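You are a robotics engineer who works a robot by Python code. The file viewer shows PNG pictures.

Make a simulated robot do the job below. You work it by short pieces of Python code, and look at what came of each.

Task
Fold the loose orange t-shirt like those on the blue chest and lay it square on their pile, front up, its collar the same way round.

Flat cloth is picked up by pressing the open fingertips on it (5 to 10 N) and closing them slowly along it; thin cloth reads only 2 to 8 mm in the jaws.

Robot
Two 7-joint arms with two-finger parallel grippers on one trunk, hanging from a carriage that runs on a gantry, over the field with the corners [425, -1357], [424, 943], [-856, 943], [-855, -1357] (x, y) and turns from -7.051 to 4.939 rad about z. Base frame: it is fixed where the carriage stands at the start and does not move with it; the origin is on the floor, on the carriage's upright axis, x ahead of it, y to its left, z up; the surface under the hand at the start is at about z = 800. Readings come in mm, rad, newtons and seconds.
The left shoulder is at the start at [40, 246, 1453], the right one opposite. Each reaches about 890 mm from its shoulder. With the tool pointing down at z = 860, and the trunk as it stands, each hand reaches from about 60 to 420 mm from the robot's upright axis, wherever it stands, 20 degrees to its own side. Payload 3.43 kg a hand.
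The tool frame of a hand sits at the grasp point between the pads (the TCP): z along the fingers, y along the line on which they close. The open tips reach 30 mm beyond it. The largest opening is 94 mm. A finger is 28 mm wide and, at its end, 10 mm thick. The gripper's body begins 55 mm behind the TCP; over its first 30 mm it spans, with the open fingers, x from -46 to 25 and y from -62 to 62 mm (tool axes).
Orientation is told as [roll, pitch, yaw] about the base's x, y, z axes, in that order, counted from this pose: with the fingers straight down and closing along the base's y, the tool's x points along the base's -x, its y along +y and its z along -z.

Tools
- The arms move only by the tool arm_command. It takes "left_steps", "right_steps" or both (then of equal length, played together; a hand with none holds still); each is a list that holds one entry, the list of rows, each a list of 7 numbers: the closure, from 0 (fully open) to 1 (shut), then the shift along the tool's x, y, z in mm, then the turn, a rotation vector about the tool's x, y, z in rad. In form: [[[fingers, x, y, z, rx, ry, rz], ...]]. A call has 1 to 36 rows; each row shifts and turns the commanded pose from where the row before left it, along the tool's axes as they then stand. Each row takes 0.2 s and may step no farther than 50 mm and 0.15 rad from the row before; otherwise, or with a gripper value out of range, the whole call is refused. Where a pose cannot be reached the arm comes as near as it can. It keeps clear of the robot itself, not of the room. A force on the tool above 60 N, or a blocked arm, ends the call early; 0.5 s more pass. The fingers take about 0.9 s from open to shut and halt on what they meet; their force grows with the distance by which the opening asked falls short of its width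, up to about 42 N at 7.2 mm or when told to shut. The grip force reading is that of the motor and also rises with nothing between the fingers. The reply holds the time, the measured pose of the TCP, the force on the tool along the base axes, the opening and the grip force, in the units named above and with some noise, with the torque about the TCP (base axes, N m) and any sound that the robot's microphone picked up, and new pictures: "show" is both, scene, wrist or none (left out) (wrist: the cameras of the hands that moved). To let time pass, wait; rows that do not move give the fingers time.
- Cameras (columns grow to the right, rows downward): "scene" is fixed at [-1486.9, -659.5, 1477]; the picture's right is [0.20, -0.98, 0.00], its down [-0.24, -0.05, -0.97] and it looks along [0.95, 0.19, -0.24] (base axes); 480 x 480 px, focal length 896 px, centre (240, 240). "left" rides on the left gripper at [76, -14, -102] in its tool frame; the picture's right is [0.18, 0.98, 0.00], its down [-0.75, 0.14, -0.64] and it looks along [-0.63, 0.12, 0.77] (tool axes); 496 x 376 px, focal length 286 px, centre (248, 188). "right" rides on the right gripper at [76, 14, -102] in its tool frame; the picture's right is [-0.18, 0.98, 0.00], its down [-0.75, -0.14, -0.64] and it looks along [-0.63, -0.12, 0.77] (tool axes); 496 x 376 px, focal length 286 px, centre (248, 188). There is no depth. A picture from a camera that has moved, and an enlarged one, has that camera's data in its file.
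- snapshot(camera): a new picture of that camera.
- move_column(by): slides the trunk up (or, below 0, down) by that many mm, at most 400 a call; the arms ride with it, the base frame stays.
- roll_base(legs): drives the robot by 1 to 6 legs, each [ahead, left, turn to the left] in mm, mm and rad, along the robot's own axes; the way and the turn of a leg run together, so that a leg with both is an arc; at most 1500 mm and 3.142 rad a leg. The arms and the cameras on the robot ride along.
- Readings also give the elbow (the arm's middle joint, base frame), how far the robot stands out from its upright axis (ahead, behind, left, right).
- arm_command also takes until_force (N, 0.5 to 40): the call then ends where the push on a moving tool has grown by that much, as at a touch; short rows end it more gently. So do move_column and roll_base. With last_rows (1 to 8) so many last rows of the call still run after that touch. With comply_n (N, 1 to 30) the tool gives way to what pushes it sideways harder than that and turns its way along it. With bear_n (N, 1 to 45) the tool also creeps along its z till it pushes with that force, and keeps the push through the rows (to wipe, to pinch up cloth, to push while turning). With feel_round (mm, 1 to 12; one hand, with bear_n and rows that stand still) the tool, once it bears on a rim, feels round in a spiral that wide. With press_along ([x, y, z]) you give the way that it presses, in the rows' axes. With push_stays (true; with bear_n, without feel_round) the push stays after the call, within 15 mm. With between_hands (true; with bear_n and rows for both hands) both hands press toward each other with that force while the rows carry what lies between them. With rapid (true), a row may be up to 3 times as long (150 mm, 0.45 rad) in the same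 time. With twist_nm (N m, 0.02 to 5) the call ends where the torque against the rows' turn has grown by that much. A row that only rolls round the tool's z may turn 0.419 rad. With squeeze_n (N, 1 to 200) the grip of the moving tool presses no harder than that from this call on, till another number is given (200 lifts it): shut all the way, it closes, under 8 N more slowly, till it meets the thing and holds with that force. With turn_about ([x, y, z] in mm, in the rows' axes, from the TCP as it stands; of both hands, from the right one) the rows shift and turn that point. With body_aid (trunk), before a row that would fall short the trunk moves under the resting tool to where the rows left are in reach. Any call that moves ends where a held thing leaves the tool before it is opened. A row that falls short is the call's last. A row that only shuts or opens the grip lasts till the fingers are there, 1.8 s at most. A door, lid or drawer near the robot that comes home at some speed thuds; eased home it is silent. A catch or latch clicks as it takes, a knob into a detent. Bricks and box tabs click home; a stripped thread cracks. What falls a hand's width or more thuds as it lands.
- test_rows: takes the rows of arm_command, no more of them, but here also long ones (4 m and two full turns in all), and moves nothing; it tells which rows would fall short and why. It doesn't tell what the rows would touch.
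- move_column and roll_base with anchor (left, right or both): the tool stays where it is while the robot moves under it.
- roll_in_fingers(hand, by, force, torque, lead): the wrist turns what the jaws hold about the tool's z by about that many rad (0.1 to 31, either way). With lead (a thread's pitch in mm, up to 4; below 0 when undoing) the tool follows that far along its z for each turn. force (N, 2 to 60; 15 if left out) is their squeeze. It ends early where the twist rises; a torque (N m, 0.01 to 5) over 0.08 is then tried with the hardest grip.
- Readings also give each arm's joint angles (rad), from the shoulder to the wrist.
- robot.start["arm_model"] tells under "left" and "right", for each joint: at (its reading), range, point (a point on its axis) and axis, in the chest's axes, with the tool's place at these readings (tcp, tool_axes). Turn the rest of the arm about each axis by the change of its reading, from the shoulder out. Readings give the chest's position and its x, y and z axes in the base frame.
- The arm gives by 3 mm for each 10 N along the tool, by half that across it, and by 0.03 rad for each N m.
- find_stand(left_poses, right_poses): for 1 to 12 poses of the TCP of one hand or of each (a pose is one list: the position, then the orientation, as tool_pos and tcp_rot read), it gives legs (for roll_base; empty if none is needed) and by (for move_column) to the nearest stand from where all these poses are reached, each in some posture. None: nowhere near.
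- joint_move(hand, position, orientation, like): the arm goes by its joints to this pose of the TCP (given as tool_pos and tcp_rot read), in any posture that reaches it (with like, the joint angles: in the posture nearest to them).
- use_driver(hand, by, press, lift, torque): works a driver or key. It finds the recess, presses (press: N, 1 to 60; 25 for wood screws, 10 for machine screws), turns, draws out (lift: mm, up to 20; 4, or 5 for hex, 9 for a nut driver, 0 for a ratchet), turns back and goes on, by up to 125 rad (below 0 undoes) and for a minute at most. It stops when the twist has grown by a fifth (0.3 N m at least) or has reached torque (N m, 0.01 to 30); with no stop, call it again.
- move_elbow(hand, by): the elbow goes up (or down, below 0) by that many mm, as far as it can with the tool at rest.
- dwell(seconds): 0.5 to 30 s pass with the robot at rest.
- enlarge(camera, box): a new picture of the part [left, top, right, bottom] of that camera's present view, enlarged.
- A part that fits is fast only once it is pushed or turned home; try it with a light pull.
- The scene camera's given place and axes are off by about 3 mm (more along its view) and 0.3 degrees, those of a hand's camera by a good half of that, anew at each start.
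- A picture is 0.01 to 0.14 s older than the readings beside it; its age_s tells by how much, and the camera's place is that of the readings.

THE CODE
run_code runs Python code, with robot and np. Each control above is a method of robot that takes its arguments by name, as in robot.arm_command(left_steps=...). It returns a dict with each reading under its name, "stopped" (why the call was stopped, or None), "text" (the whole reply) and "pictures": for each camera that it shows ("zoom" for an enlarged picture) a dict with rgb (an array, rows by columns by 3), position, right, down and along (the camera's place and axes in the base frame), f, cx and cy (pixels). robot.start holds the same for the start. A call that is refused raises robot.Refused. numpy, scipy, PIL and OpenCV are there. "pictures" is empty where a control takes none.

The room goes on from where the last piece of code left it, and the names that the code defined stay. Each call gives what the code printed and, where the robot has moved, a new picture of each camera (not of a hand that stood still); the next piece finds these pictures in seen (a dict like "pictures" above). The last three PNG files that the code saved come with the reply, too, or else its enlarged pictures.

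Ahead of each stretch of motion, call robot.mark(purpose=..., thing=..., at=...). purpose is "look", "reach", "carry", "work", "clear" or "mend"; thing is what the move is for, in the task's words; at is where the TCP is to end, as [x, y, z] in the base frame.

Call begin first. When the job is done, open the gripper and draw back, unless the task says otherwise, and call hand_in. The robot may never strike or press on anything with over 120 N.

Request:
begin()

```text
The code runs in /workdir/runs/start0.
t: 0.0
left_tool_pos: [456.4, -79.8, 1091.8]
left_tcp_rot: [0.0, 0.0, 0.0]
left_wrist_force: [0.0, 0.0, 0.0]
left_torque: [0.0, 0.0, 0.0]
left_finger_gap: 93.9
left_grasp_force: 0.1
left_joint angles: [0.496, -0.208, -0.826, 1.461, 0.564, -2.009, 0.3]
left_elbow: [214.0, 154.0, 1176.0]
right_tool_pos: [307.9, -465.0, 1138.4]
right_tcp_rot: [0.0, 0.0, 0.0]
right_wrist_force: [0.0, 0.0, 0.0]
right_torque: [0.0, 0.0, 0.0]
right_finger_gap: 93.9
right_grasp_force: 0.0
right_joint angles: [-0.155, 1.915, -0.279, 2.182, -1.021, 0.042, 2.171]
right_elbow: [86.0, -568.0, 1553.0]
trunk travel left (down, up): [-686.0, 95.0]
robot x, y, heading: [-2.9, 4.3, 0.001]
stands out: [500.0, 90.0, 310.0, 650.0]
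chest position: [-0.0, 0.1, 1452.9]
chest axes: [[1.0, 0.0, 0.0], [0.0, 1.0, 0.0], [0.0, 0.0, 1.0]]
at 0 s; pictures: scene, right, left
```

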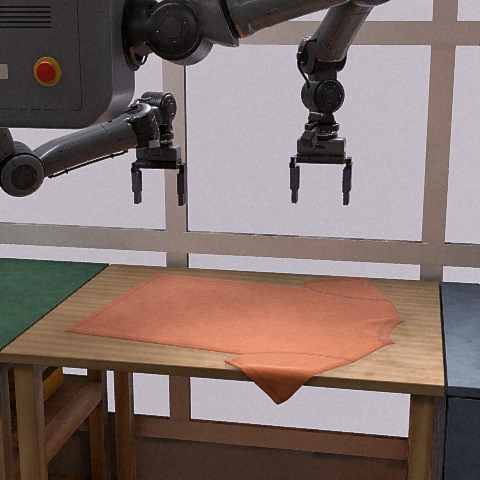

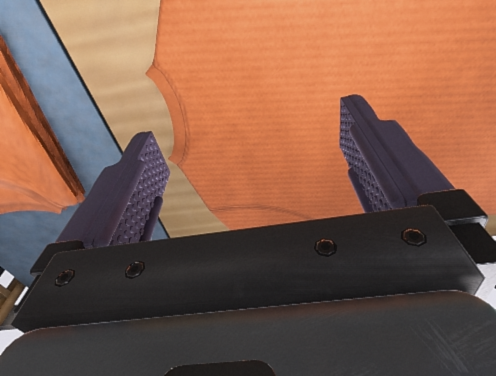

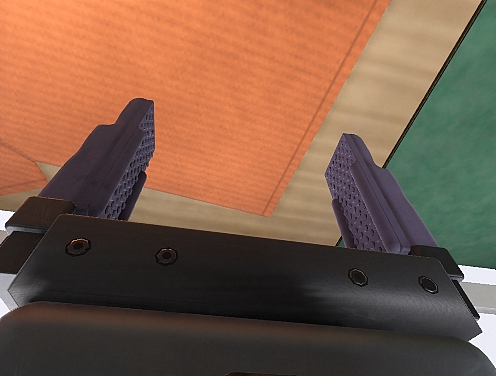

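```python
import numpy as np, json
from PIL import Image
print(robot.start.keys())
for k,v in robot.start['pictures'].items():
    print(k,{a:(b if a!='rgb' else b.shape) for a,b in v.items()})
print(json.dumps(robot.start['arm_model'],default=str))
r=robot.enlarge(camera='scene',box=[40,240,480,480])
print(r['text'])
z=r['pictures']['zoom'];print({a:(b if a!='rgb' else b.shape) for a,b in z.items()})
Image.fromarray(z['rgb']).save('a.png')
r=robot.enlarge(camera='right',box=[0,0,248,260])
Image.fromarray(r['pictures']['zoom']['rgb']).save('b.png')
```

```text
dict_keys(['stopped', 'text', 't', 'left_tool_pos', 'left_tcp_rot', 'left_wrist_force', 'left_torque', 'left_finger_gap', 'left_grasp_force', 'left_joint angles', 'left_elbow', 'right_tool_pos', 'right_tcp_rot', 'right_wrist_force', 'right_torque', 'right_finger_gap', 'right_grasp_force', 'right_joint angles', 'right_elbow', 'trunk travel left (down, up)', 'robot x, y, heading', 'stands out', 'chest position', 'chest axes', 'pictures', 'arm_model'])
scene {'position': array([-1486.9,  -659.5,  1477. ]), 'right': array([ 0.1975, -0.9803,  0.    ]), 'down': array([-0.2371, -0.0478, -0.9703]), 'along': array([ 0.9512,  0.1917, -0.2419]), 'f': 895.7, 'cx': 240.0, 'cy': 240.0, 'age_s': 0.072, 'rgb': (480, 480, 3)}
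right {'position': array([ 232.7, -450.3, 1241.5]), 'right': array([0.1841, 0.9829, 0.0012]), 'down': array([ 0.7538, -0.1421,  0.6415]), 'along': array([ 0.6307, -0.1172, -0.7671]), 'f': 285.5, 'cx': 248.0, 'cy': 188.0, 'age_s': 0.035, 'rgb': (376, 496, 3)}
left {'position': array([ 380.1,  -94. , 1193.7]), 'right': array([-1.840e-01,  9.829e-01,  4.000e-04]), 'down': array([0.7534, 0.1408, 0.6424]), 'along': array([ 0.6314,  0.1184, -0.7664]), 'f': 285.5, 'cx': 248.0, 'cy': 188.0, 'age_s': 0.03, 'rgb': (376, 496, 3)}
{"left": {"at": [0.49567, -0.20735, -0.82589, 1.46084, 0.56461, -2.00835, 0.30055], "range": [[-1.15192, 2.96706], [-0.40143, 2.56563], [-2.56563, 2.56563], [0.03491, 2.51327], [-1.46608, 1.46608], [-2.00713, 2.00713], [-3.00197, 3.00197]], "point": [[40.0, 173.2, 0.0], [40.0, 246.2, 0.0], [87.3, 225.3, -87.5], [214.1, 153.9, -277.4], [388.7, -58.8, -204.2], [456.3, -79.7, -171.1], [456.4, -79.8, -226.1]], "axis": [[0.0, -1.0, 0.0], [0.8796, 0.0, 0.4757], [-0.4655, 0.2059, 0.8608], [-0.713, -0.6634, -0.2269], [-0.4052, 0.1257, 0.9056], [-0.2962, -0.9551, 0.0], [-0.0006, 0.0002, 1.0]], "slides": [false, false, false, false, false, false, false], "tcp": [456.4, -79.8, -361.1], "tool_axes": [[-1.0, 0.0002, -0.0006], [0.0002, 1.0, -0.0002], [0.0006, -0.0002, -1.0]]}, "right": {"at": [-0.15481, 1.91445, -0.27908, 2.18184, -1.02067, 0.04136, 2.17136], "range": [[-1.15192, 2.96706], [-0.40143, 2.56563], [-2.56563, 2.56563], [0.03491, 2.51327], [-1.46608, 1.46608], [-2.00713, 2.00713], [-3.00197, 3.00197]], "point": [[40.0, -173.2, 0.0], [40.0, -246.2, 0.0], [45.3, -341.9, 33.9], [86.1, -568.1, 100.2], [306.2, -462.5, -46.4], [308.0, -465.1, -124.5], [308.0, -465.1, -179.5]], "axis": [[0.0, -1.0, 0.0], [-0.988, 0.0, 0.1542], [0.052, -0.9415, 0.3329], [0.4118, 0.3239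, 0.8518], [0.5645, -0.8244, 0.0406], [0.8251, 0.565, 0.0001], [-0.0004, 0.0007, -1.0]], "slides": [false, false, false, false, false, false, false], "tcp": [307.9, -465.0, -314.5], "tool_axes": [[-1.0, 0.0001, 0.0004], [0.0001, 1.0, 0.0007], [-0.0004, 0.0007, -1.0]]}}
1.09 times; it has an f, cx and cy of its own
{'position': array([-1486.9,  -659.5,  1477. ]), 'right': array([ 0.1975, -0.9803,  0.    ]), 'down': array([-0.2371, -0.0478, -0.9703]), 'along': array([ 0.9512,  0.1917, -0.2419]), 'f': 977.1, 'cx': 218.2, 'cy': 218.2, 'age_s': 0.072, 'rgb': (480, 480, 3)}
at 0 s; pictures: a.png, b.png
```

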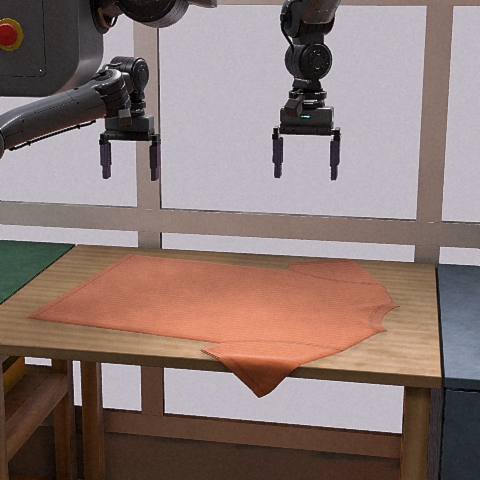

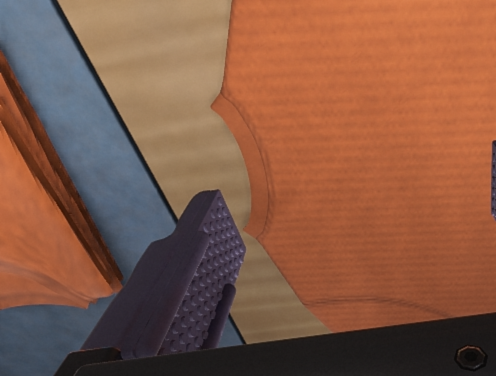

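```python
import cv2
from PIL import ImageDraw
def ray(p,u,v):
    d=np.array(p['along'])+np.array(p['right'])*(u-p['cx'])/p['f']+np.array(p['down'])*(v-p['cy'])/p['f']
    return np.array(p['position'],float),d
def hit(p,u,v,z):
    o,d=ray(p,u,v); return o+d*(z-o[2])/d[2]
def proj(p,P):
    P=np.asarray(P,float)-np.array(p['position']); w=P@np.array(p['along'])
    return p['cx']+p['f']*(P@np.array(p['right']))/w, p['cy']+p['f']*(P@np.array(p['down']))/w, w
def top(p,z,xr=(100,900),yr=(-1200,300),s=0.8,grid=100):
    # picture: up=+x, left=+y
    H=int((xr[1]-xr[0])*s);W=int((yr[1]-yr[0])*s)
    X=xr[1]-(np.arange(H)+.5)/s;Y=yr[1]-(np.arange(W)+.5)/s
    XX,YY=np.meshgrid(X,Y,indexing='ij')
    u,v,w=proj(p,np.stack([XX,YY,np.full_like(XX,z)],-1))
    u=np.where(w>0,u,-99);
    im=cv2.remap(np.ascontiguousarray(p['rgb']),(u-.5).astype('f4'),(v-.5).astype('f4'),cv2.INTER_CUBIC)
    I=Image.fromarray(im)
    if grid:
        d=ImageDraw.Draw(I,'RGBA')
        for x in range(int(np.ceil(xr[0]/grid))*grid,int(xr[1])+1,grid):
            d.line([(0,(xr[1]-x)*s),(W,(xr[1]-x)*s)],fill=(255,255,255,70));d.text((2,(xr[1]-x)*s),str(x),fill=(0,255,255))
        for y in range(int(np.ceil(yr[0]/grid))*grid,int(yr[1])+1,grid):
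            d.line([((yr[1]-y)*s,0),((yr[1]-y)*s,H)],fill=(255,255,255,70));d.text(((yr[1]-y)*s+2,2),str(y),fill=(0,255,255))
    return I
S=robot.start['pictures']
zs=[]
for b in [[40,250,200,410],[180,250,340,410],[320,250,480,410]]:
    zs.append(robot.enlarge(camera='scene',box=b)['pictures']['zoom'])
Image.fromarray(np.hstack([z['rgb'] for z in zs])).save('a.png')
top(S['scene'],800,xr=(50,950)).save('b.png')
a=top(S['right'],800,xr=(50,950));b=top(S['left'],800,xr=(50,950))
Image.fromarray(np.vstack([a,b])).save('c.png')
```

```text
at 0 s; pictures: a.png, b.png, c.png
```

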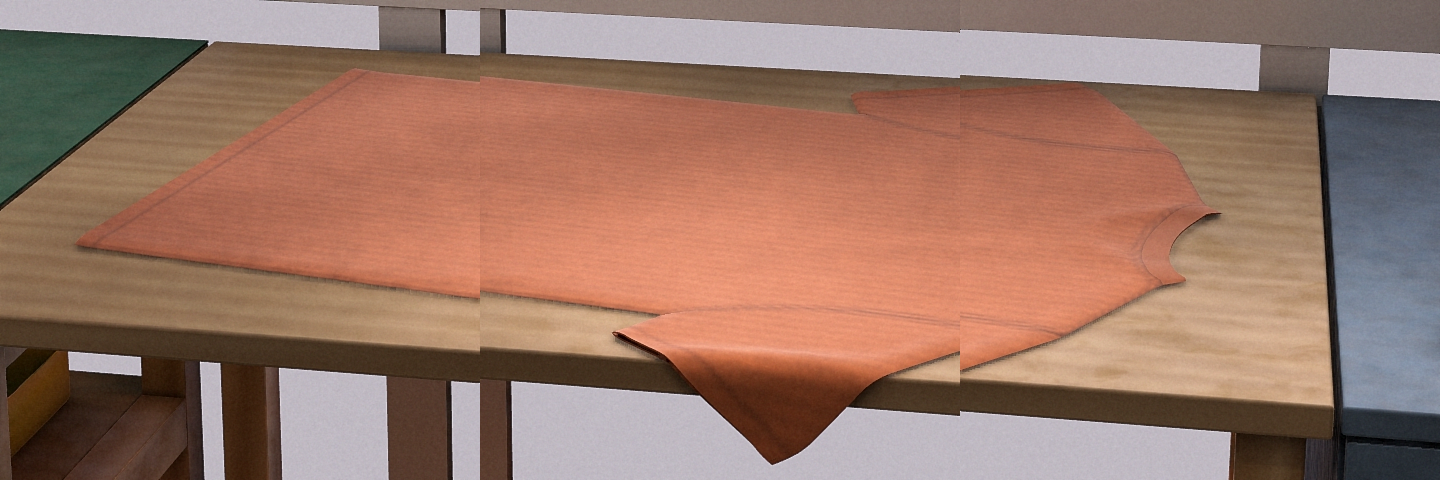

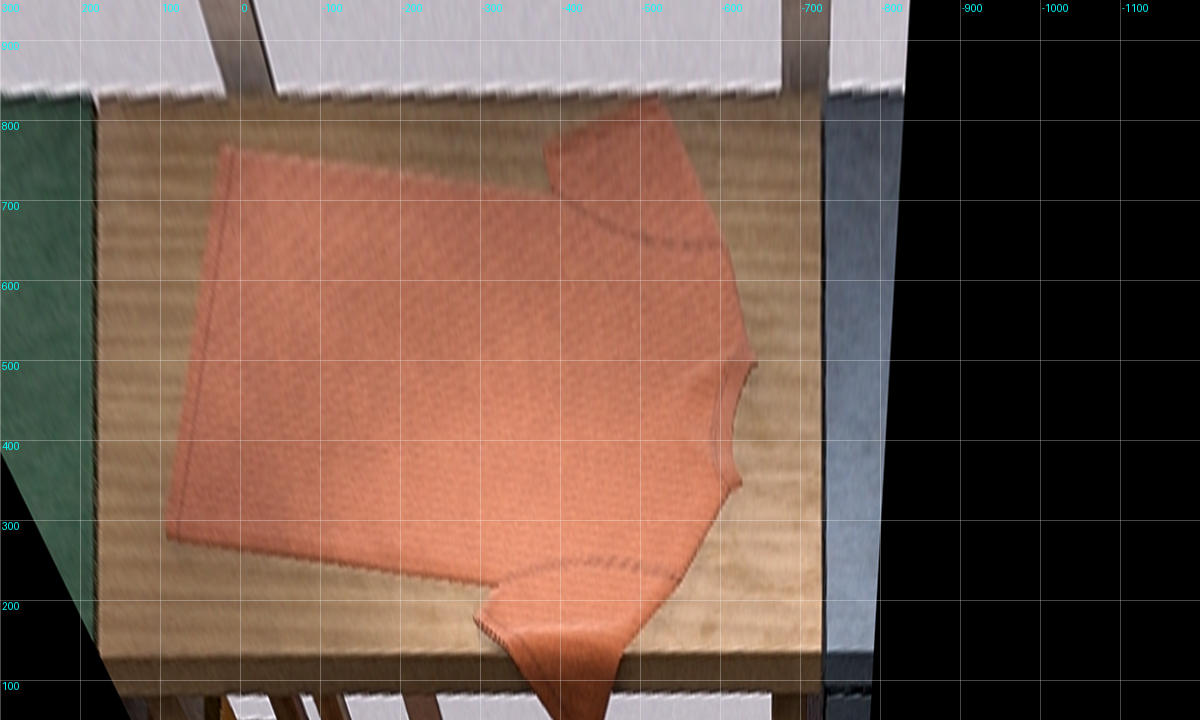

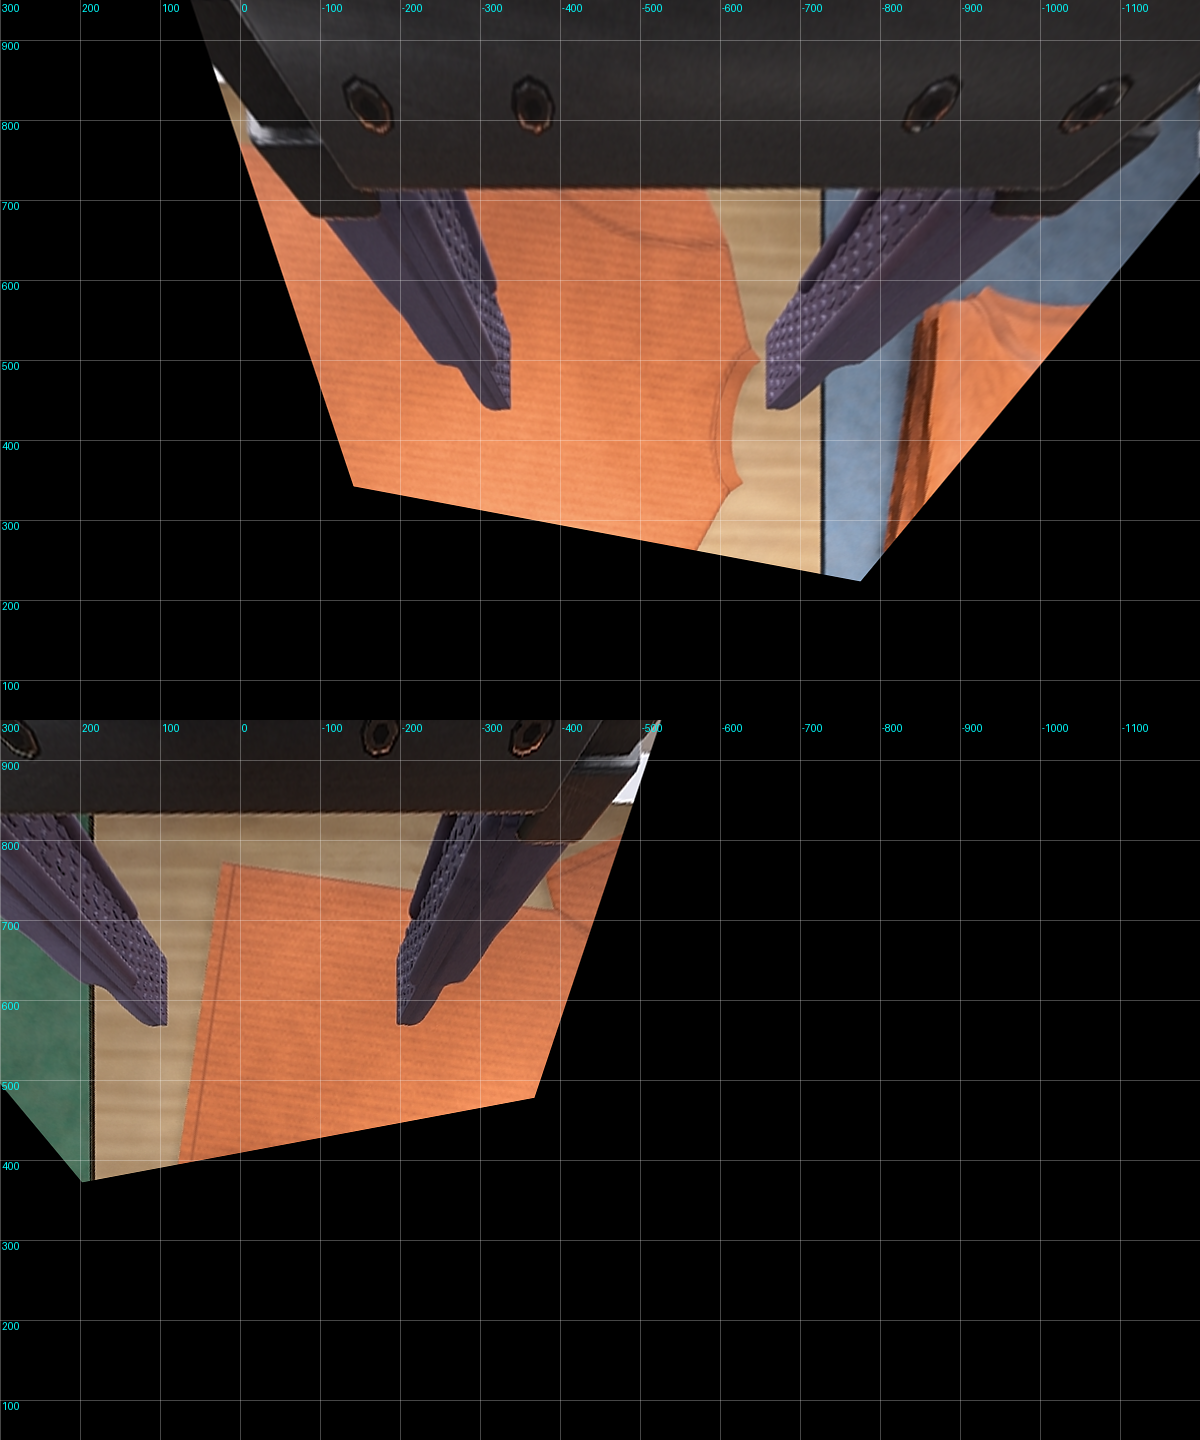

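```python
z1=robot.enlarge(camera='right',box=[0,40,120,230])['pictures']['zoom']
z2=robot.enlarge(camera='right',box=[110,50,230,190])['pictures']['zoom']
z3=robot.enlarge(camera='scene',box=[345,290,425,370])['pictures']['zoom']
z4=robot.enlarge(camera='scene',box=[215,325,315,415])['pictures']['zoom']
Image.fromarray(np.hstack([z1['rgb'],z2['rgb']])).resize((1488,564),Image.LANCZOS).save('a.png')
Image.fromarray(np.hstack([z3['rgb'],z4['rgb']])).resize((1440,720),Image.LANCZOS).save('b.png')
```

```text
at 0 s; pictures: a.png, b.png
```

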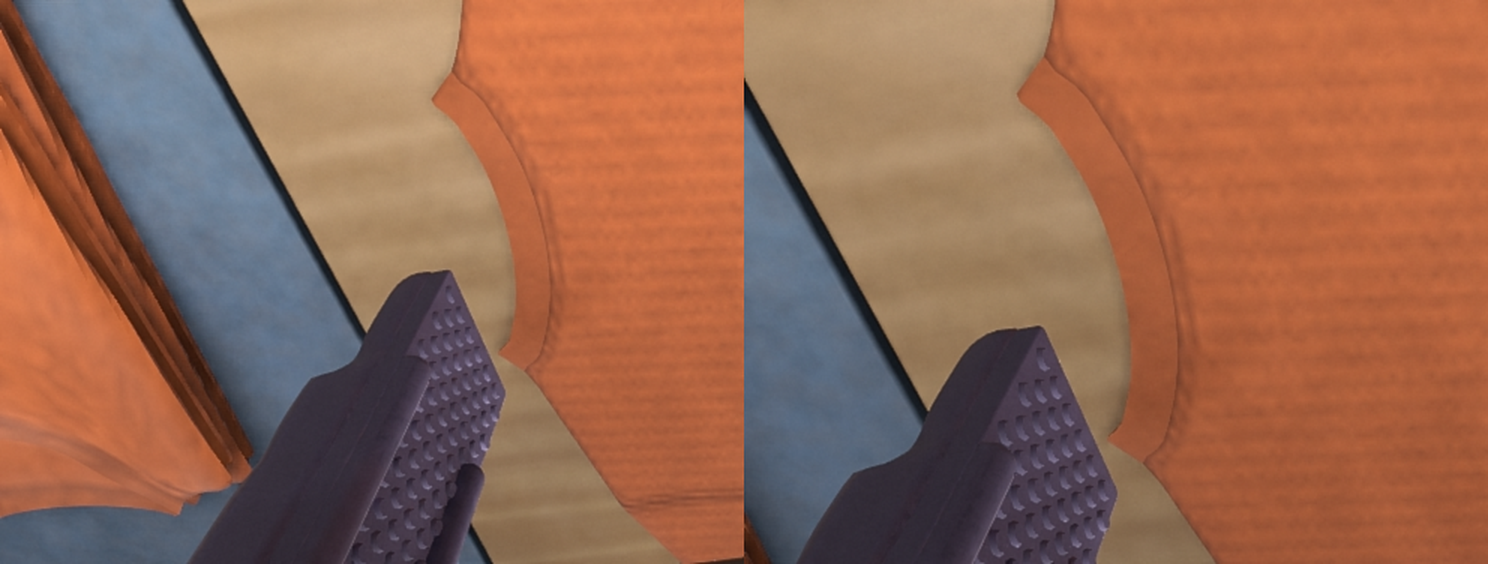

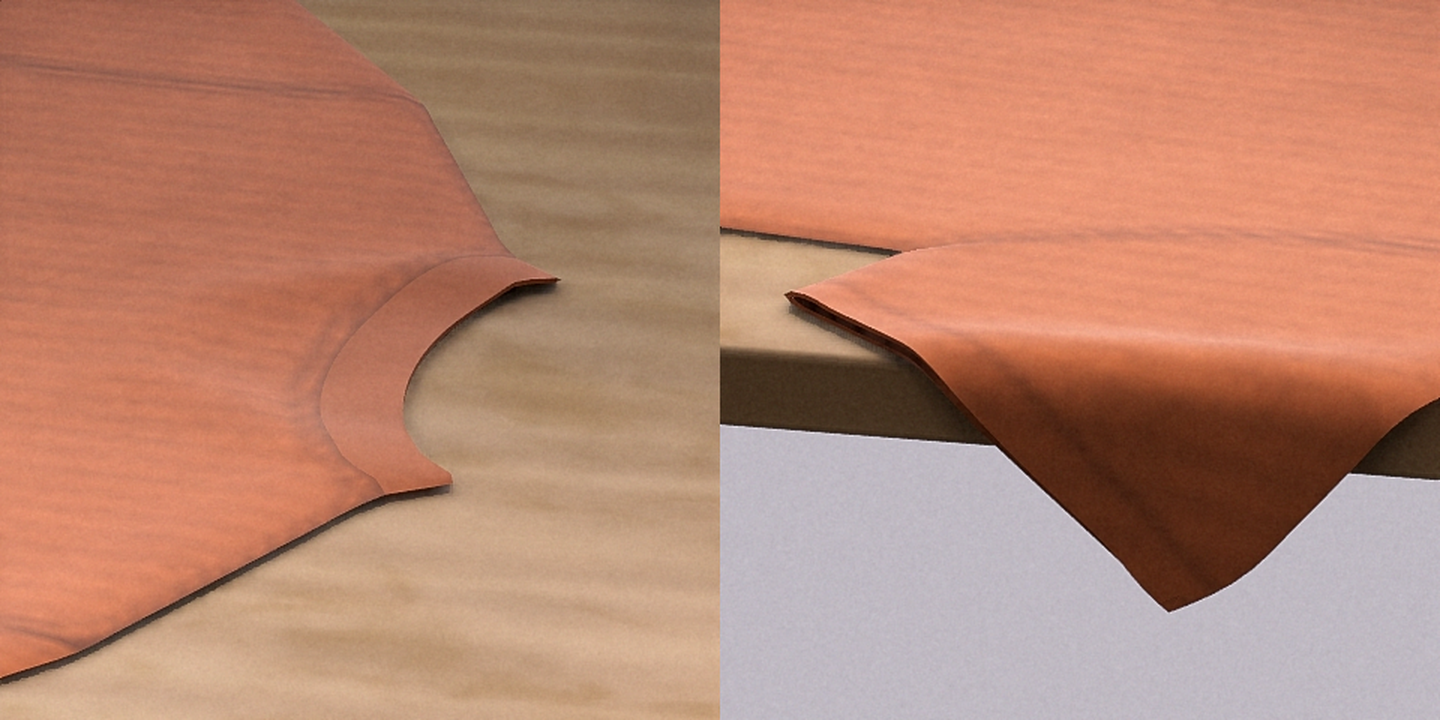

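```python
from scipy.spatial.transform import Rotation as Rot, Slerp
from scipy.optimize import least_squares
R0=np.diag([-1.,1,-1])
def rpy2R(r): return Rot.from_euler('xyz',r).as_matrix()@R0
def R2rpy(R): return Rot.from_matrix(R@R0).as_euler('xyz')
def rv(v): return Rot.from_rotvec(np.asarray(v,float)).as_matrix()
def Rz(a): return rv([0,0,a])
AM=robot.start['arm_model']
def fk(h,q,allp=False):
    m=AM[h];R=np.eye(3);p=np.zeros(3);pts=[]
    for i in range(7):
        a=np.array(m['axis'][i]);a=a/np.linalg.norm(a);c=np.array(m['point'][i])
        pts.append(R@c+p)
        Ri=rv(a*(q[i]-m['at'][i])); p=p+R@(c-Ri@c); R=R@Ri
    P=R@np.array(m['tcp'])+p; T=R@np.array(m['tool_axes']).T
    return (P,T,pts) if allp else (P,T)
ze=robot.enlarge(camera='scene',box=[40,250,480,420])['pictures']['zoom']
# outline points
pts={'hem near':(zs[0],77,243),'hem far':(zs[0],352,69),'pit near':(zs[1],667-480,314),'pit far':(zs[1],858-480,112),'slv in near':(zs[1],613-480,333),'slv in far':(zs[1],851-480,94),'slv out far':(zs[2],1085-960,84),'sh far':(zs[2],1176-960,153),'sh near':(zs[2],1066-960,335),'neck far':(zs[2],1203-960,205),'neck near':(zs[2],1163-960,285)}
for k,(p,u,v) in pts.items(): print(k,hit(p,u,v,803).round(0))
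print('L hem far',hit(S['left'],271,216,803).round(0),'L pit far',hit(S['left'],52,181,803).round(0))
print('R neck near',hit(z2,(1044-744)/1.5,57/1.5,803).round(0),'neck far',hit(z2,(1147-744)/1.5,465/1.5,803).round(0),'sh far',hit(z1,622/1.5,503/1.5,803).round(0))
# hanging tip
o,d=ray(z4,(1168-720)/1.5,611/1.5)
for x in (120,130,140): print(o+d*(x-o[0])/d[0])
print('table edge',hit(z4,10,348/1.5,800),hit(zs[2],1332-960,405,800),hit(zs[0],2,318,800))
o,d=ray(z4,10,426/1.5);print('underside',o+d*(130-o[0])/d[0])
for h in ('left','right'):
    print(h,[np.round(x) for x in fk(h,np.zeros(7),True)[2]],fk(h,np.zeros(7)))
```

```text
hem near [272.  88. 803.]
hem far [757.  21. 803.]
pit near [ 209. -323.  803.]
pit far [ 705. -391.  803.]
slv in near [ 168. -294.  803.]
slv in far [ 757. -378.  803.]
slv out far [ 818. -525.  803.]
sh far [ 633. -611.  803.]
sh near [ 216. -553.  803.]
neck far [ 506. -636.  803.]
neck near [ 325. -613.  803.]
L hem far [764.  23. 803.] L pit far [ 749. -374.  803.]
R neck near [ 334. -612.  803.] neck far [ 515. -637.  803.] sh far [ 637. -609.  803.]
[ 120.         -410.04521398  739.15661551]
[ 130.         -408.49281628  734.56489615]
[ 140.         -406.94041858  729.97317679]
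table edge [ 134.27150047 -286.39516158  800.        ] [ 138.33258942 -726.19628714  800.        ] [127.5746607   84.00786107 800.        ]
underside [ 130.         -287.2326805   778.78616726]
left [array([ 40., 173.,   0.]), array([ 40., 246.,   0.]), array([  40.,  246., -102.]), array([  71.,  246., -339.]), array([  40.,  246., -622.]), array([  40.,  246., -700.]), array([  40.,  246., -755.])] (array([  40.1661433 ,  246.15370751, -889.98070202]), array([[-1.00000019e+00,  4.82756430e-05,  1.59188263e-04],
       [ 4.83763334e-05,  1.00000003e+00, -1.21261117e-04],
       [-1.59154130e-04, -1.21373414e-04, -1.00000018e+00]]))
right [array([  40., -173.,    0.]), array([  40., -246.,    0.]), array([  40., -246., -102.]), array([  71., -246., -339.]), array([  40., -246., -622.]), array([  40., -246., -700.]), array([  40., -246., -755.])] (array([  39.97624076, -246.2402453 , -890.0323651 ]), array([[-1.00000008e+00, -1.14262506e-04,  2.10111356e-05],
       [-1.13982856e-04,  1.00000024e+00, -1.75361470e-05],
       [-2.10791316e-05, -1.74985464e-05, -1.00000032e+00]]))
at 0 s; pictures: 011_zoom.png
```

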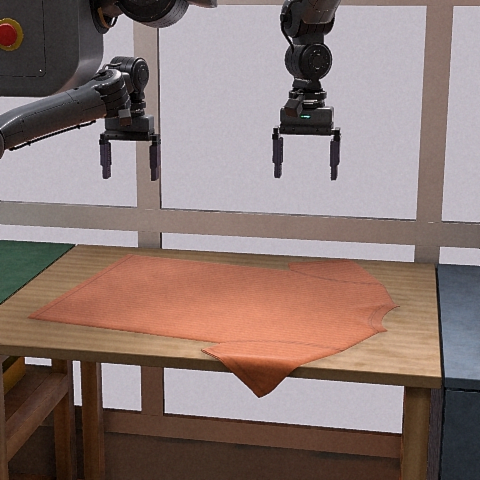

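```python
def _prep(h):
    m=AM[h];A=np.array(m['axis']);A/=np.linalg.norm(A,axis=1)[:,None]
    return A,np.array(m['point']),np.array(m['at']),np.array(m['tcp']),np.array(m['tool_axes']).T,np.array(m['range'])
KM={h:_prep(h) for h in AM}
def rod(a,t):
    K=np.array([[0,-a[2],a[1]],[a[2],0,-a[0]],[-a[1],a[0],0]]);return np.eye(3)+np.sin(t)*K+(1-np.cos(t))*K@K
def fkj(h,q):
    A,C,at,tcp,T,_=KM[h];R=np.eye(3);p=np.zeros(3);ps=[];ax=[]
    for i in range(7):
        ps.append(R@C[i]+p);ax.append(R@A[i]);Ri=rod(A[i],q[i]-at[i]);p=p+R@(C[i]-Ri@C[i]);R=R@Ri
    P=R@tcp+p;ps=np.array(ps);ax=np.array(ax)
    J=np.vstack([np.cross(ax,P-ps).T/300,ax.T]);return P,R@T,J,ps
def ik(h,P,R,q0,it=60,marg=0.03):
    lo,hi=KM[h][5].T;lo=lo+marg;hi=hi-marg;q=np.clip(np.array(q0,float),lo,hi)
    for k in range(it):
        p,r,J,_=fkj(h,q);E=R@r.T
        e=np.r_[(P-p)/300,Rot.from_matrix(E).as_rotvec()]
        if np.linalg.norm(e)<1e-3:break
        free=np.ones(7)
        for _ in range(3):
            Jf=J*free;dq=Jf.T@np.linalg.solve(Jf@Jf.T+1e-3*np.eye(6),e)
            bad=((q<=lo+1e-6)&(dq<0))|((q>=hi-1e-6)&(dq>0))
            if not bad.any():break
            free[bad]=0
        dq*=min(1,0.3/max(1e-9,np.abs(dq).max()));q=np.clip(q+dq,lo,hi)
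    return q,np.linalg.norm(e)
rng=np.random.default_rng(0)
def reach(h,P,R,n=4):
    lo,hi=KM[h][5].T
    seeds=[np.array(KM['right'][2]) if h=='right' else np.array([-0.15,1.9,0.28,2.18,1.0,0.04,-2.17])]+[rng.uniform(lo,hi) for _ in range(n)]
    for s in seeds:
        q,e=ik(h,np.array(P,float),R,s,40)
        if e<3e-3:return q
import time;t0=time.time()
for dz in (-620,-520,-420,-320):
  for pitch in (0.6,0,-0.6):
    print(dz,pitch,''.join('#' if reach('right',[x,-270,dz],rpy2R([0,pitch,0]),2) is not None else '.' for x in range(0,851,50)))
print(time.time()-t0)
print(rpy2R([0,0.6,0])[:,2])
```

```text
-620 0.6 #..##...#.........
-620 0 #####.#.##........
-620 -0.6 #############.....
-520 0.6 ##....#..#........
-520 0 ####..###.#.##....
-520 -0.6 #########.#..##...
-420 0.6 ...#.....#........
-420 0 .....###.###.##...
-420 -0.6 ##...####.##..##..
-320 0.6 ....###.##........
-320 0 ......#####..#....
-320 -0.6 ........####.#.##.
4.869241237640381
[-0.56464247  0.         -0.82533561]
at 0 s; pictures: none, as the robot has not moved
```

```python
def fkv(h,Q):
    A,C,at,tcp,T,_=KM[h];N=len(Q);R=np.tile(np.eye(3),(N,1,1));p=np.zeros((N,3));ps=[];ax=[]
    for i in range(7):
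        ps.append(R@C[i]+p);ax.append(R@A[i]);a=A[i];K=np.array([[0,-a[2],a[1]],[a[2],0,-a[0]],[-a[1],a[0],0]])
        t=(Q[:,i]-at[i])[:,None,None];Ri=np.eye(3)+np.sin(t)*K+(1-np.cos(t))*(K@K)
        p=p+np.einsum('nij,nj->ni',R,C[i]-Ri@C[i]);R=R@Ri
    P=R@tcp+p;ps=np.stack(ps,1);ax=np.stack(ax,1)
    J=np.concatenate([np.cross(ax,P[:,None]-ps)/300,ax],2).transpose(0,2,1);return P,R@T,J,ps
def ikv(h,P,R,Q=None,N=60,it=50,marg=0.03):
    lo,hi=KM[h][5].T;lo=lo+marg;hi=hi-marg
    Q=rng.uniform(lo,hi,(N,7)) if Q is None else np.clip(Q,lo,hi)
    for k in range(it):
        p,r,J,ps=fkv(h,Q);e=np.c_[(P-p)/300,Rot.from_matrix(R@r.transpose(0,2,1)).as_rotvec()]
        free=np.ones_like(Q)
        for _ in range(2):
            Jf=J*free[:,None,:];dq=np.einsum('nji,nj->ni',Jf,np.linalg.solve(Jf@Jf.transpose(0,2,1)+1e-3*np.eye(6),e[...,None])[...,0])
            free[((Q<=lo+1e-6)&(dq<0))|((Q>=hi-1e-6)&(dq>0))]=0
        dq*=np.minimum(1,0.3/np.maximum(1e-9,np.abs(dq).max(1)))[:,None];Q=np.clip(Q+dq,lo,hi)
    ok=np.linalg.norm(e,axis=1)<4e-3
    return Q,ok,ps
def margin(h,P,R,N=50):
    Q,ok,ps=ikv(h,np.array(P,float),R,N=N)
    if not ok.any(): return -1
    lo,hi=KM[h][5].T
    return np.minimum(Q-lo,hi-Q)[ok].min(1).max()
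t0=time.time()
for dz in (-620,-520,-420,-320):
  for pitch in (0.8,0.4,0,-0.4,-0.8):
    print(dz,'%4.1f'%pitch,''.join((lambda m:'.' if m<0 else str(min(9,int(m*10))))(margin('right',[x,-270,dz],rpy2R([0,pitch,0]))) for x in range(0,851,50)))
print(time.time()-t0)
```

```text
-620  0.8 312211122.........
-620  0.4 65442444444.......
-620  0.0 555567665565......
-620 -0.4 55656677999973....
-620 -0.8 13455788999996....
-520  0.8 23110010.0........
-520  0.4 223333123123......
-520  0.0 11223455343554....
-520 -0.4 222223346787775...
-520 -0.8 2223444556899994..
-420  0.8 110220200.........
-420  0.4 ..01121010101.....
-420  0.0 ....01232313343...
-420 -0.4 .....01235465565..
-420 -0.8 21000012235689995.
-320  0.8 ...000000.........
-320  0.4 .....1121000.0....
-320  0.0 ......021331313...
-320 -0.4 .......0123344552.
-320 -0.8 ........0235678883
12.169741868972778
at 0 s; pictures: none, as the robot has not moved
```

```python
def cam_of(h,P,R):
    s=robot.start;p=S[h];Rs=rpy2R(s[h+'_tcp_rot']);Ps=np.array(s[h+'_tool_pos']);M=R@Rs.T
    return dict(position=np.array(P)+M@(p['position']-Ps),right=M@p['right'],down=M@p['down'],along=M@p['along'],f=p['f'],cx=p['cx'],cy=p['cy'])
def preview(h,P,R,polys):
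    c=cam_of(h,P,R);I=Image.fromarray(S[h]['rgb']).copy();d=ImageDraw.Draw(I)
    for poly in polys:
        u,v,w=proj(c,np.array(poly,float));d.line(list(zip(u,v))+[(u[0],v[0])],fill=(0,255,0),width=2)
    return np.array(I)
pile0=[[555,-850,830],[210,-800,830],[170,-1070,830],[515,-1120,830]]
cands=[([250,-760,1200],[0,0.25,-0.8]),([300,-700,1200],[0,0.1,-1.1]),([250,-850,1200],[0,0.3,-0.4]),([330,-700,1200],[-0.4,0.3,0]),([330,-720,1220],[-0.3,0.35,-0.3]),([330,-720,1220],[-0.1,0.1,-1.2])]
ims=[preview('right',P,rpy2R(r),[pile0]) for P,r in cands]
Image.fromarray(np.vstack([np.hstack(ims[:3]),np.hstack(ims[3:])])).save('a.png')
for P,r in cands: print(margin('right',np.array(P)-[60,-180,1453],rpy2R(r)))
```

```text
0.28412777247440246
0.2735631820094404
0.40956038699442265
0.1853492215660777
0.16038835461383205
0.04163142345687598
at 0 s; pictures: a.png
```

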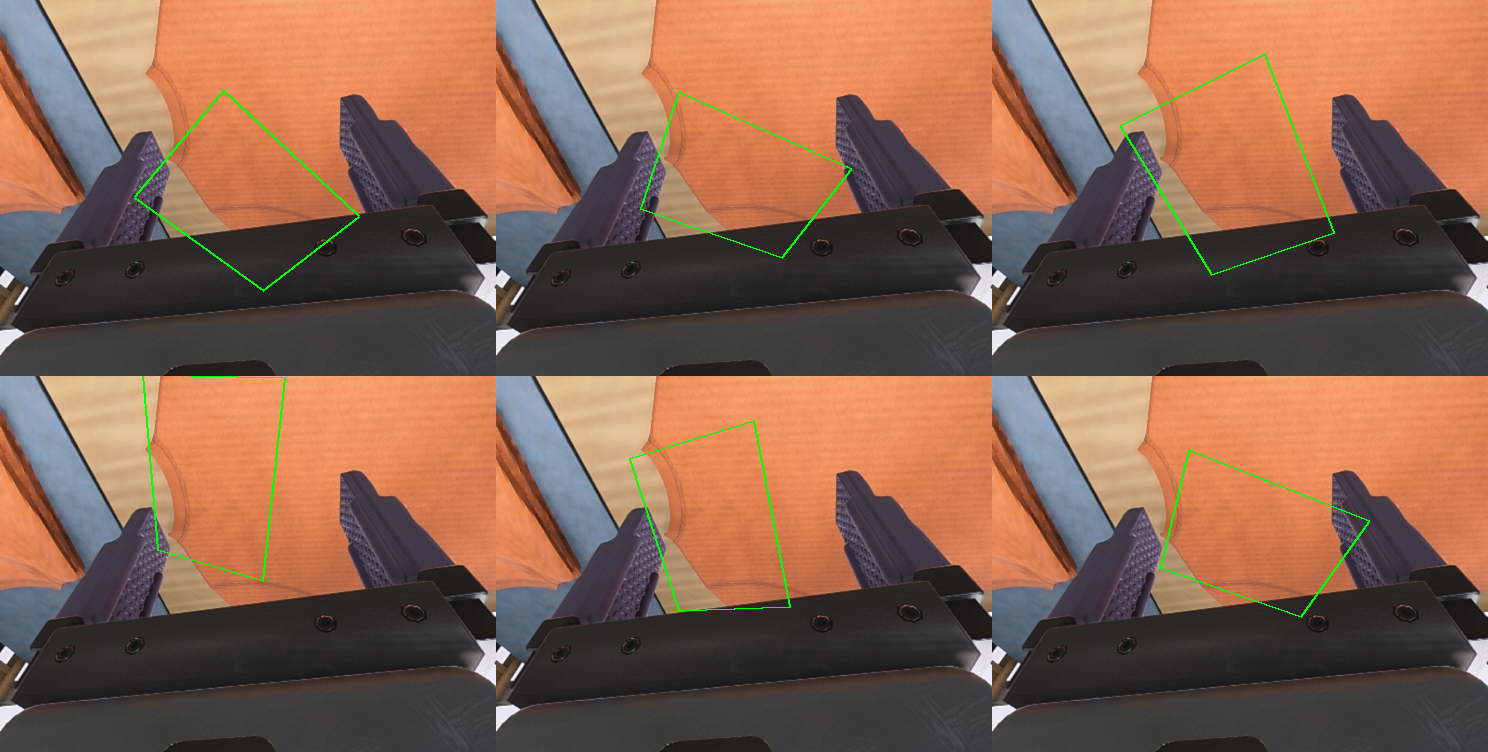

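```python
O=np.array([519.,56,0]);ang=-0.145
eT=np.array([np.cos(ang),np.sin(ang),0]);eS=np.array([np.sin(ang),-np.cos(ang),0]);eZ=np.array([0,0,1.])
def st(s,t,z): return O+s*eS+t*eT+z*eZ
def to_st(P): d=np.asarray(P,float)-O;return np.array([d@eS,d@eT,P[2]])
def Rg(yaw,lean=0):
    # tool down with given yaw; body leaned toward +t by lean
    return rv(-eS*lean)@rpy2R([0,0,yaw])
print(Rg(0,0.5)[:,2])
def tip2tcp(T,R): return T-30*R[:,2]
def inchest(P,R,b): # b=(x,y,heading,z)
    M=Rz(-b[2]);return M@(np.array(P)-[b[0],b[1],b[3]]),M@R
for b in [(60,-180,0,1453),(130,-190,0,1453),(200,-190,0,1453),(130,-190,0,1520),(130,-190,0,1390)]:
  for h,s,t0_,t1 in (('left',25,-205,-70),('right',545,-275,-5)):
    for yaw in (ang+np.pi/2,ang-np.pi/2):
        out=[]
        for (t,z,l) in ((t0_,803,0),(-135,803+(t1-t0_)/2,0.4),(t1,820,0.8)):
            R=Rg(yaw,l);out.append(margin(h,*inchest(tip2tcp(st(s,t,z),R),R,b),N=40))
        print(b,h,round(yaw,2),np.round(out,2))
```

```text
[-0.4743944   0.06927336 -0.87758256]
(60, -180, 0, 1453) left 1.43 [0.61 0.27 0.21]
(60, -180, 0, 1453) left -1.72 [0.67 0.37 0.18]
(60, -180, 0, 1453) right 1.43 [0.54 0.34 0.19]
(60, -180, 0, 1453) right -1.72 [0.33 0.26 0.23]
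(130, -190, 0, 1453) left 1.43 [0.5  0.4  0.11]
(130, -190, 0, 1453) left -1.72 [0.63 0.38 0.12]
(130, -190, 0, 1453) right 1.43 [0.51 0.36 0.1 ]
(130, -190, 0, 1453) right -1.72 [0.27 0.2  0.16]
(200, -190, 0, 1453) left 1.43 [0.37 0.13 0.21]
(200, -190, 0, 1453) left -1.72 [0.54 0.4  0.05]
(200, -190, 0, 1453) right 1.43 [0.54 0.28 0.21]
(200, -190, 0, 1453) right -1.72 [0.25 0.27 0.21]
(130, -190, 0, 1520) left 1.43 [0.6  0.35 0.34]
(130, -190, 0, 1520) left -1.72 [0.87 0.46 0.35]
(130, -190, 0, 1520) right 1.43 [0.76 0.4  0.31]
(130, -190, 0, 1520) right -1.72 [0.36 0.41 0.31]
(130, -190, 0, 1390) left 1.43 [0.41 0.36 0.06]
(130, -190, 0, 1390) left -1.72 [0.43 0.32 0.03]
(130, -190, 0, 1390) right 1.43 [0.29 0.23 0.2 ]
(130, -190, 0, 1390) right -1.72 [0.09 0.16 0.14]
at 0 s; pictures: none, as the robot has not moved
```

```python
from scipy.interpolate import PchipInterpolator, CubicSpline
last=robot.start; CMD={}; CL={'left':0.,'right':0.}
def meas(h,r=None):
    r=r or last; return np.array(r[h+'_tool_pos'],float),rpy2R(r[h+'_tcp_rot'])
def sync(r=None):
    global last
    if r is not None: last=r
    for h in ('left','right'): CMD[h]=meas(h)
def rows_of(h,seq):
    P,R=CMD[h];rows=[]
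    for (p,r,c) in seq:
        d=R.T@(np.asarray(p,float)-P);w=Rot.from_matrix(R.T@r).as_rotvec()
        rows.append([float(c)]+[float(x) for x in d]+[float(x) for x in w]);P,R=np.asarray(p,float),r
    return rows
def path(h,wps,n=None,vmax=42,wmax=0.125,ease=True,nonly=False):
    # smooth path from the commanded pose through waypoints (P,R,closure)
    W=[(CMD[h][0],CMD[h][1],CL[h])]+list(wps)
    Ps=np.array([w[0] for w in W],float);Rs=Rot.from_matrix(np.array([w[1] for w in W]));cs=[w[2] for w in W]
    L=np.maximum(np.maximum(np.linalg.norm(np.diff(Ps,axis=0),axis=1)/vmax,(Rs[:-1].inv()*Rs[1:]).magnitude()/wmax),1e-3)
    u=np.r_[0,np.cumsum(L)];need=int(np.ceil(u[-1]*(1.18 if ease else 1)))+(1 if ease else 0)
    if nonly: return need
    n=n or need
    x=np.arange(1,n+1)/n
    if ease:
        a=0.15;v=1/(1-a);x=np.where(x<a,v*x*x/(2*a),np.where(x>1-a,1-v*(1-x)**2/(2*a),v*(x-a/2)))
    x=np.clip(x*u[-1],0,u[-1]);f=PchipInterpolator(u,Ps);sl=Slerp(u,Rs)
    return [(f(t),sl(t).as_matrix(),float(np.interp(t,u,cs))) for t in x]
def paths(d,**k):
    n=k.pop('n',None) or max(path(h,w,nonly=True,**k) for h,w in d.items())
    return {h:path(h,w,n=n,**k) for h,w in d.items()}
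def brief(r):
    print('t',r['t'],'stopped:',r['stopped'])
    for h in ('left','right'):
        print(' ',h,np.round(r[h+'_tool_pos'],1),np.round(r[h+'_tcp_rot'],3),'F',r[h+'_wrist_force'],'gap',r[h+'_finger_gap'],'gf',r[h+'_grasp_force'],'q',np.round(r[h+'_joint angles'],2))
def test(d):
    r=robot.test_rows(**{h+'_steps':[rows_of(h,s)] for h,s in d.items()});print(r['text']);return r
def go(d,quiet=False,**k):
    global last
    r=robot.arm_command(**{h+'_steps':[rows_of(h,s)] for h,s in d.items()},**k);last=r
    for h,s in d.items():
        CL[h]=s[-1][2];m=meas(h);dev=np.linalg.norm(m[0]-s[-1][0]);da=Rot.from_matrix(m[1].T@s[-1][1]).magnitude()
        CMD[h]=(np.asarray(s[-1][0],float),s[-1][1]) if (r['stopped'] is None and dev<3 and da<0.02 and 'bear_n' not in k) else m
        if not quiet: print(h,'dev %.1f mm %.3f rad'%(dev,da))
    if not quiet: brief(r)
    return r
sync()
robot.mark(purpose='look',thing='pile of folded shirts on the blue chest',at=[350,-750,1200])
r=robot.move_column(by=60);sync(r)
r=robot.roll_base(legs=[[113,-194,0]]);sync(r);print(r['text'])
mid=robot.snapshot(camera='right')['pictures']['right'];midL=robot.snapshot(camera='left')['pictures']['left']
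d=paths({'right':[([350,-750,1200],rpy2R([-0.36,0.12,0]),0)]})
test(d)
```

```text
t: 3.2
left_tool_pos: [568.5, -272.9, 1151.8]
left_tcp_rot: [0.0, 0.0, 0.004]
left_wrist_force: [-0.4, -0.9, -1.6]
left_torque: [0.05, -0.08, 0.0]
left_finger_gap: 93.9
left_grasp_force: 0.1
left_joint angles: [0.496, -0.208, -0.826, 1.461, 0.564, -2.007, 0.302]
left_elbow: [325.0, -40.0, 1236.0]
right_tool_pos: [421.7, -658.6, 1198.7]
right_tcp_rot: [0.0, 0.0, 0.004]
right_wrist_force: [-0.9, 0.5, 0.4]
right_torque: [-0.22, -0.24, -0.17]
right_finger_gap: 93.9
right_grasp_force: 0.2
right_joint angles: [-0.155, 1.915, -0.279, 2.182, -1.021, 0.042, 2.171]
right_elbow: [200.0, -761.9, 1613.0]
trunk travel left (down, up): [-746.0, 35.0]
robot x, y, heading: [110.7, -196.1, 0.007]
stands out: [500.0, 90.0, 310.0, 650.0]
chest position: [111.9, -194.8, 1513.0]
chest axes: [[1.0, 0.0039, 0.0], [-0.0039, 1.0, -0.0001], [-0.0001, 0.0001, 1.0]]
every row is in reach
at 3 s; pictures: scene, right, left
```

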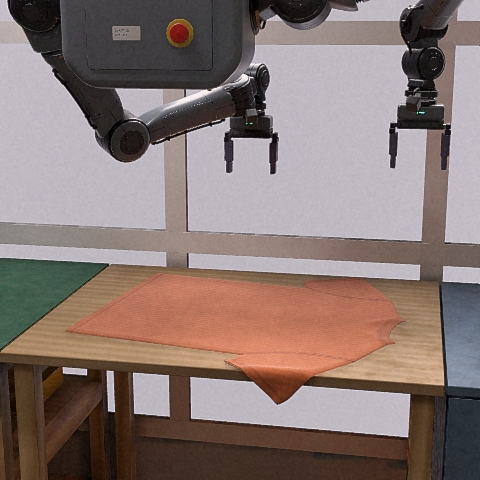

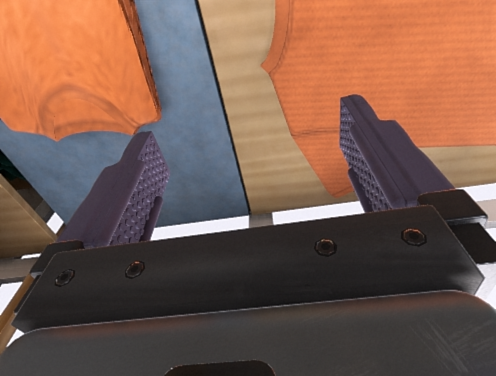

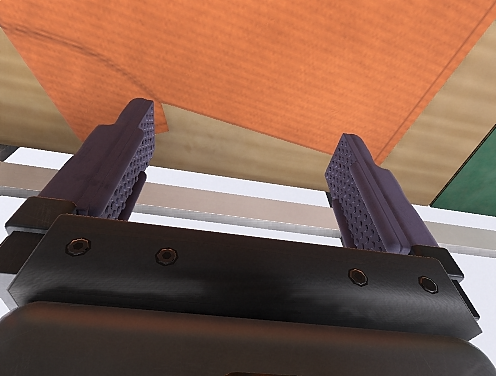

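```python
pA=robot.enlarge(camera='right',box=[0,0,200,150])['pictures']['zoom']
sA=robot.enlarge(camera='right',box=[220,0,480,200])['pictures']['zoom']
r=go(d)
pB=robot.enlarge(camera='right',box=[120,0,400,212])['pictures']['zoom']
Image.fromarray(np.hstack([pA['rgb'],pB['rgb']])).resize((1488,564),Image.LANCZOS).save('a.png')
```

```text
right dev 0.6 mm 0.004 rad
t 4.8 stopped: None
  left [ 568.6 -273.4 1151.7] [0.    0.    0.004] F [-0.7, -0.9, -1.9] gap 93.9 gf 0.0 q [ 0.49 -0.21 -0.83  1.46  0.56 -2.    0.3 ]
  right [ 349.8 -750.6 1200. ] [-0.358  0.122 -0.002] F [-0.5, -0.5, 1.3] gap 93.9 gf 0.1 q [-0.16  2.06 -0.49  2.23 -1.07 -0.2   2.16]
at 5 s; pictures: scene, right, a.png
```

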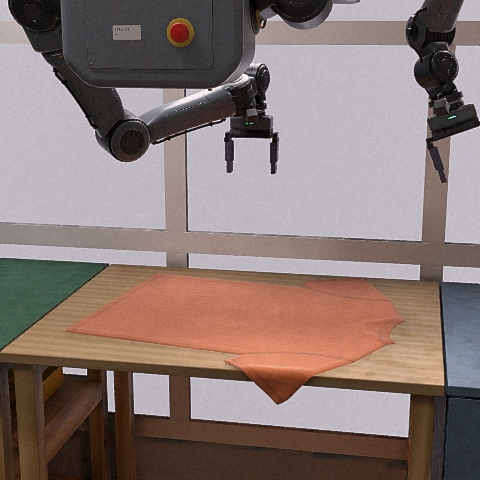

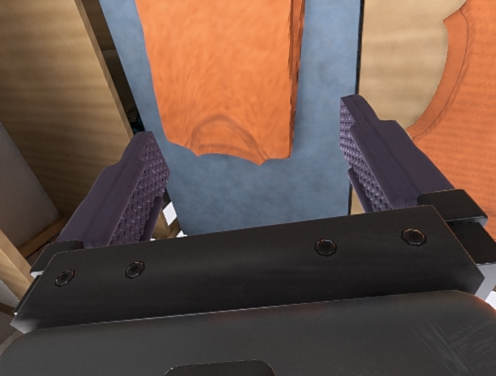

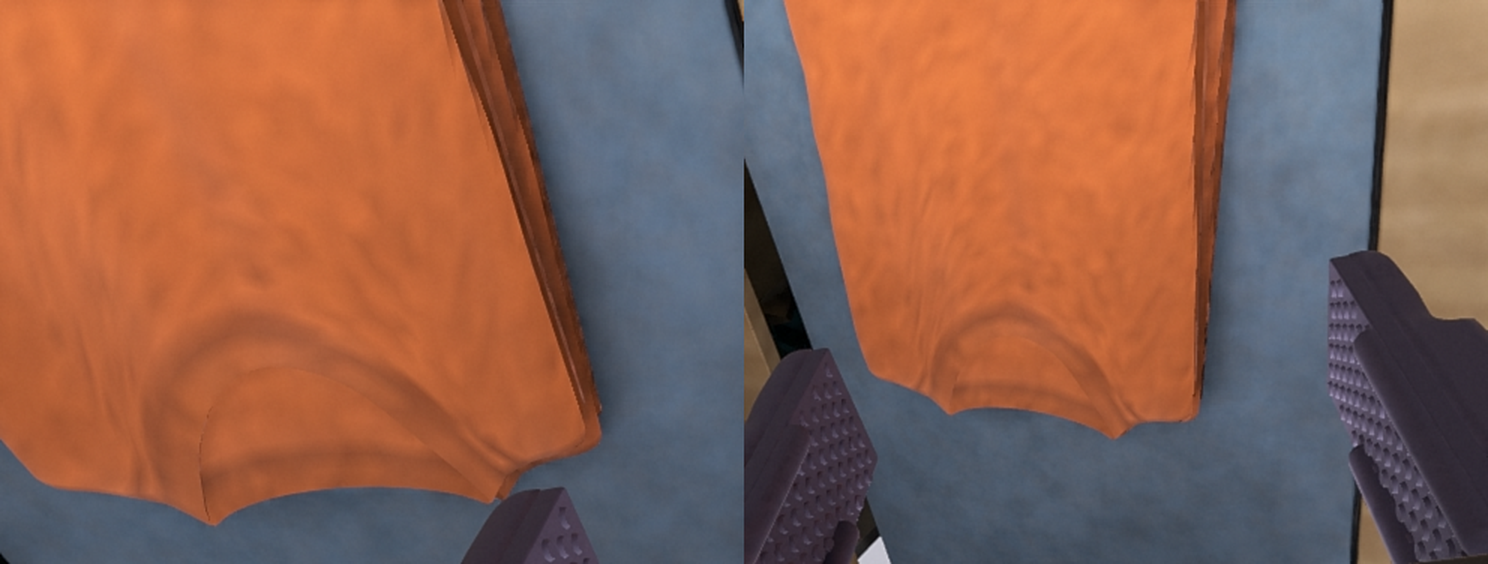

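```python
def tri(obs):
    A=np.zeros((3,3));b=np.zeros(3)
    for p,u,v in obs:
        o,d=ray(p,u,v);d=d/np.linalg.norm(d);M=np.eye(3)-np.outer(d,d);A+=M;b+=M@o
    X=np.linalg.solve(A,b)
    return X.round(1),[round(float(np.linalg.norm(np.cross(X-ray(p,u,v)[0],ray(p,u,v)[1]/np.linalg.norm(ray(p,u,v)[1])))),1) for p,u,v in obs]
print(tri([(pA,214/1.5,525/1.5),(pB,(951-744)/1.5,415/1.5)]))
print(tri([(pA,494/1.5,503/1.5),(pB,(1116-744)/1.5,439/1.5),(z1,180/1.5,515/1.5)]))
robot.mark(purpose='look',thing='pile of folded shirts on the blue chest',at=[300,-750,1200])
d=paths({'right':[([300,-750,1200],rpy2R([-0.36,0.30,0]),0)]})
if 'every row' in test(d)['text']:
    r=go(d)
    pC=robot.enlarge(camera='right',box=[90,0,390,227])['pictures']['zoom']
    Image.fromarray(pC['rgb']).resize((992,752),Image.LANCZOS).save('a.png')
    Image.fromarray(np.hstack([top(p,835,xr=(100,650),yr=(-1180,-740),s=1.1,grid=50) for p in (pA,pB,pC)])).save('b.png')
```

```text
(array([  554.8, -1047.6,   830.9]), [0.3, 0.3])
(array([ 572.3, -906.5,  823.1]), [0.3, 0.4, 0.1])
every row is in reach
right dev 0.7 mm 0.005 rad
t 5.8 stopped: None
  left [ 568.7 -273.4 1151.8] [0.    0.    0.004] F [-0.5, -1.9, -1.7] gap 93.9 gf 0.0 q [ 0.49 -0.21 -0.83  1.46  0.56 -2.    0.3 ]
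  right [ 299.7 -750.3 1200.5] [-0.365  0.298  0.   ] F [-1.2, -0.4, 0.1] gap 93.9 gf 0.0 q [-0.21  2.08 -0.5   2.26 -1.16 -0.15  2.16]
at 6 s; pictures: scene, right, a.png, b.png
```

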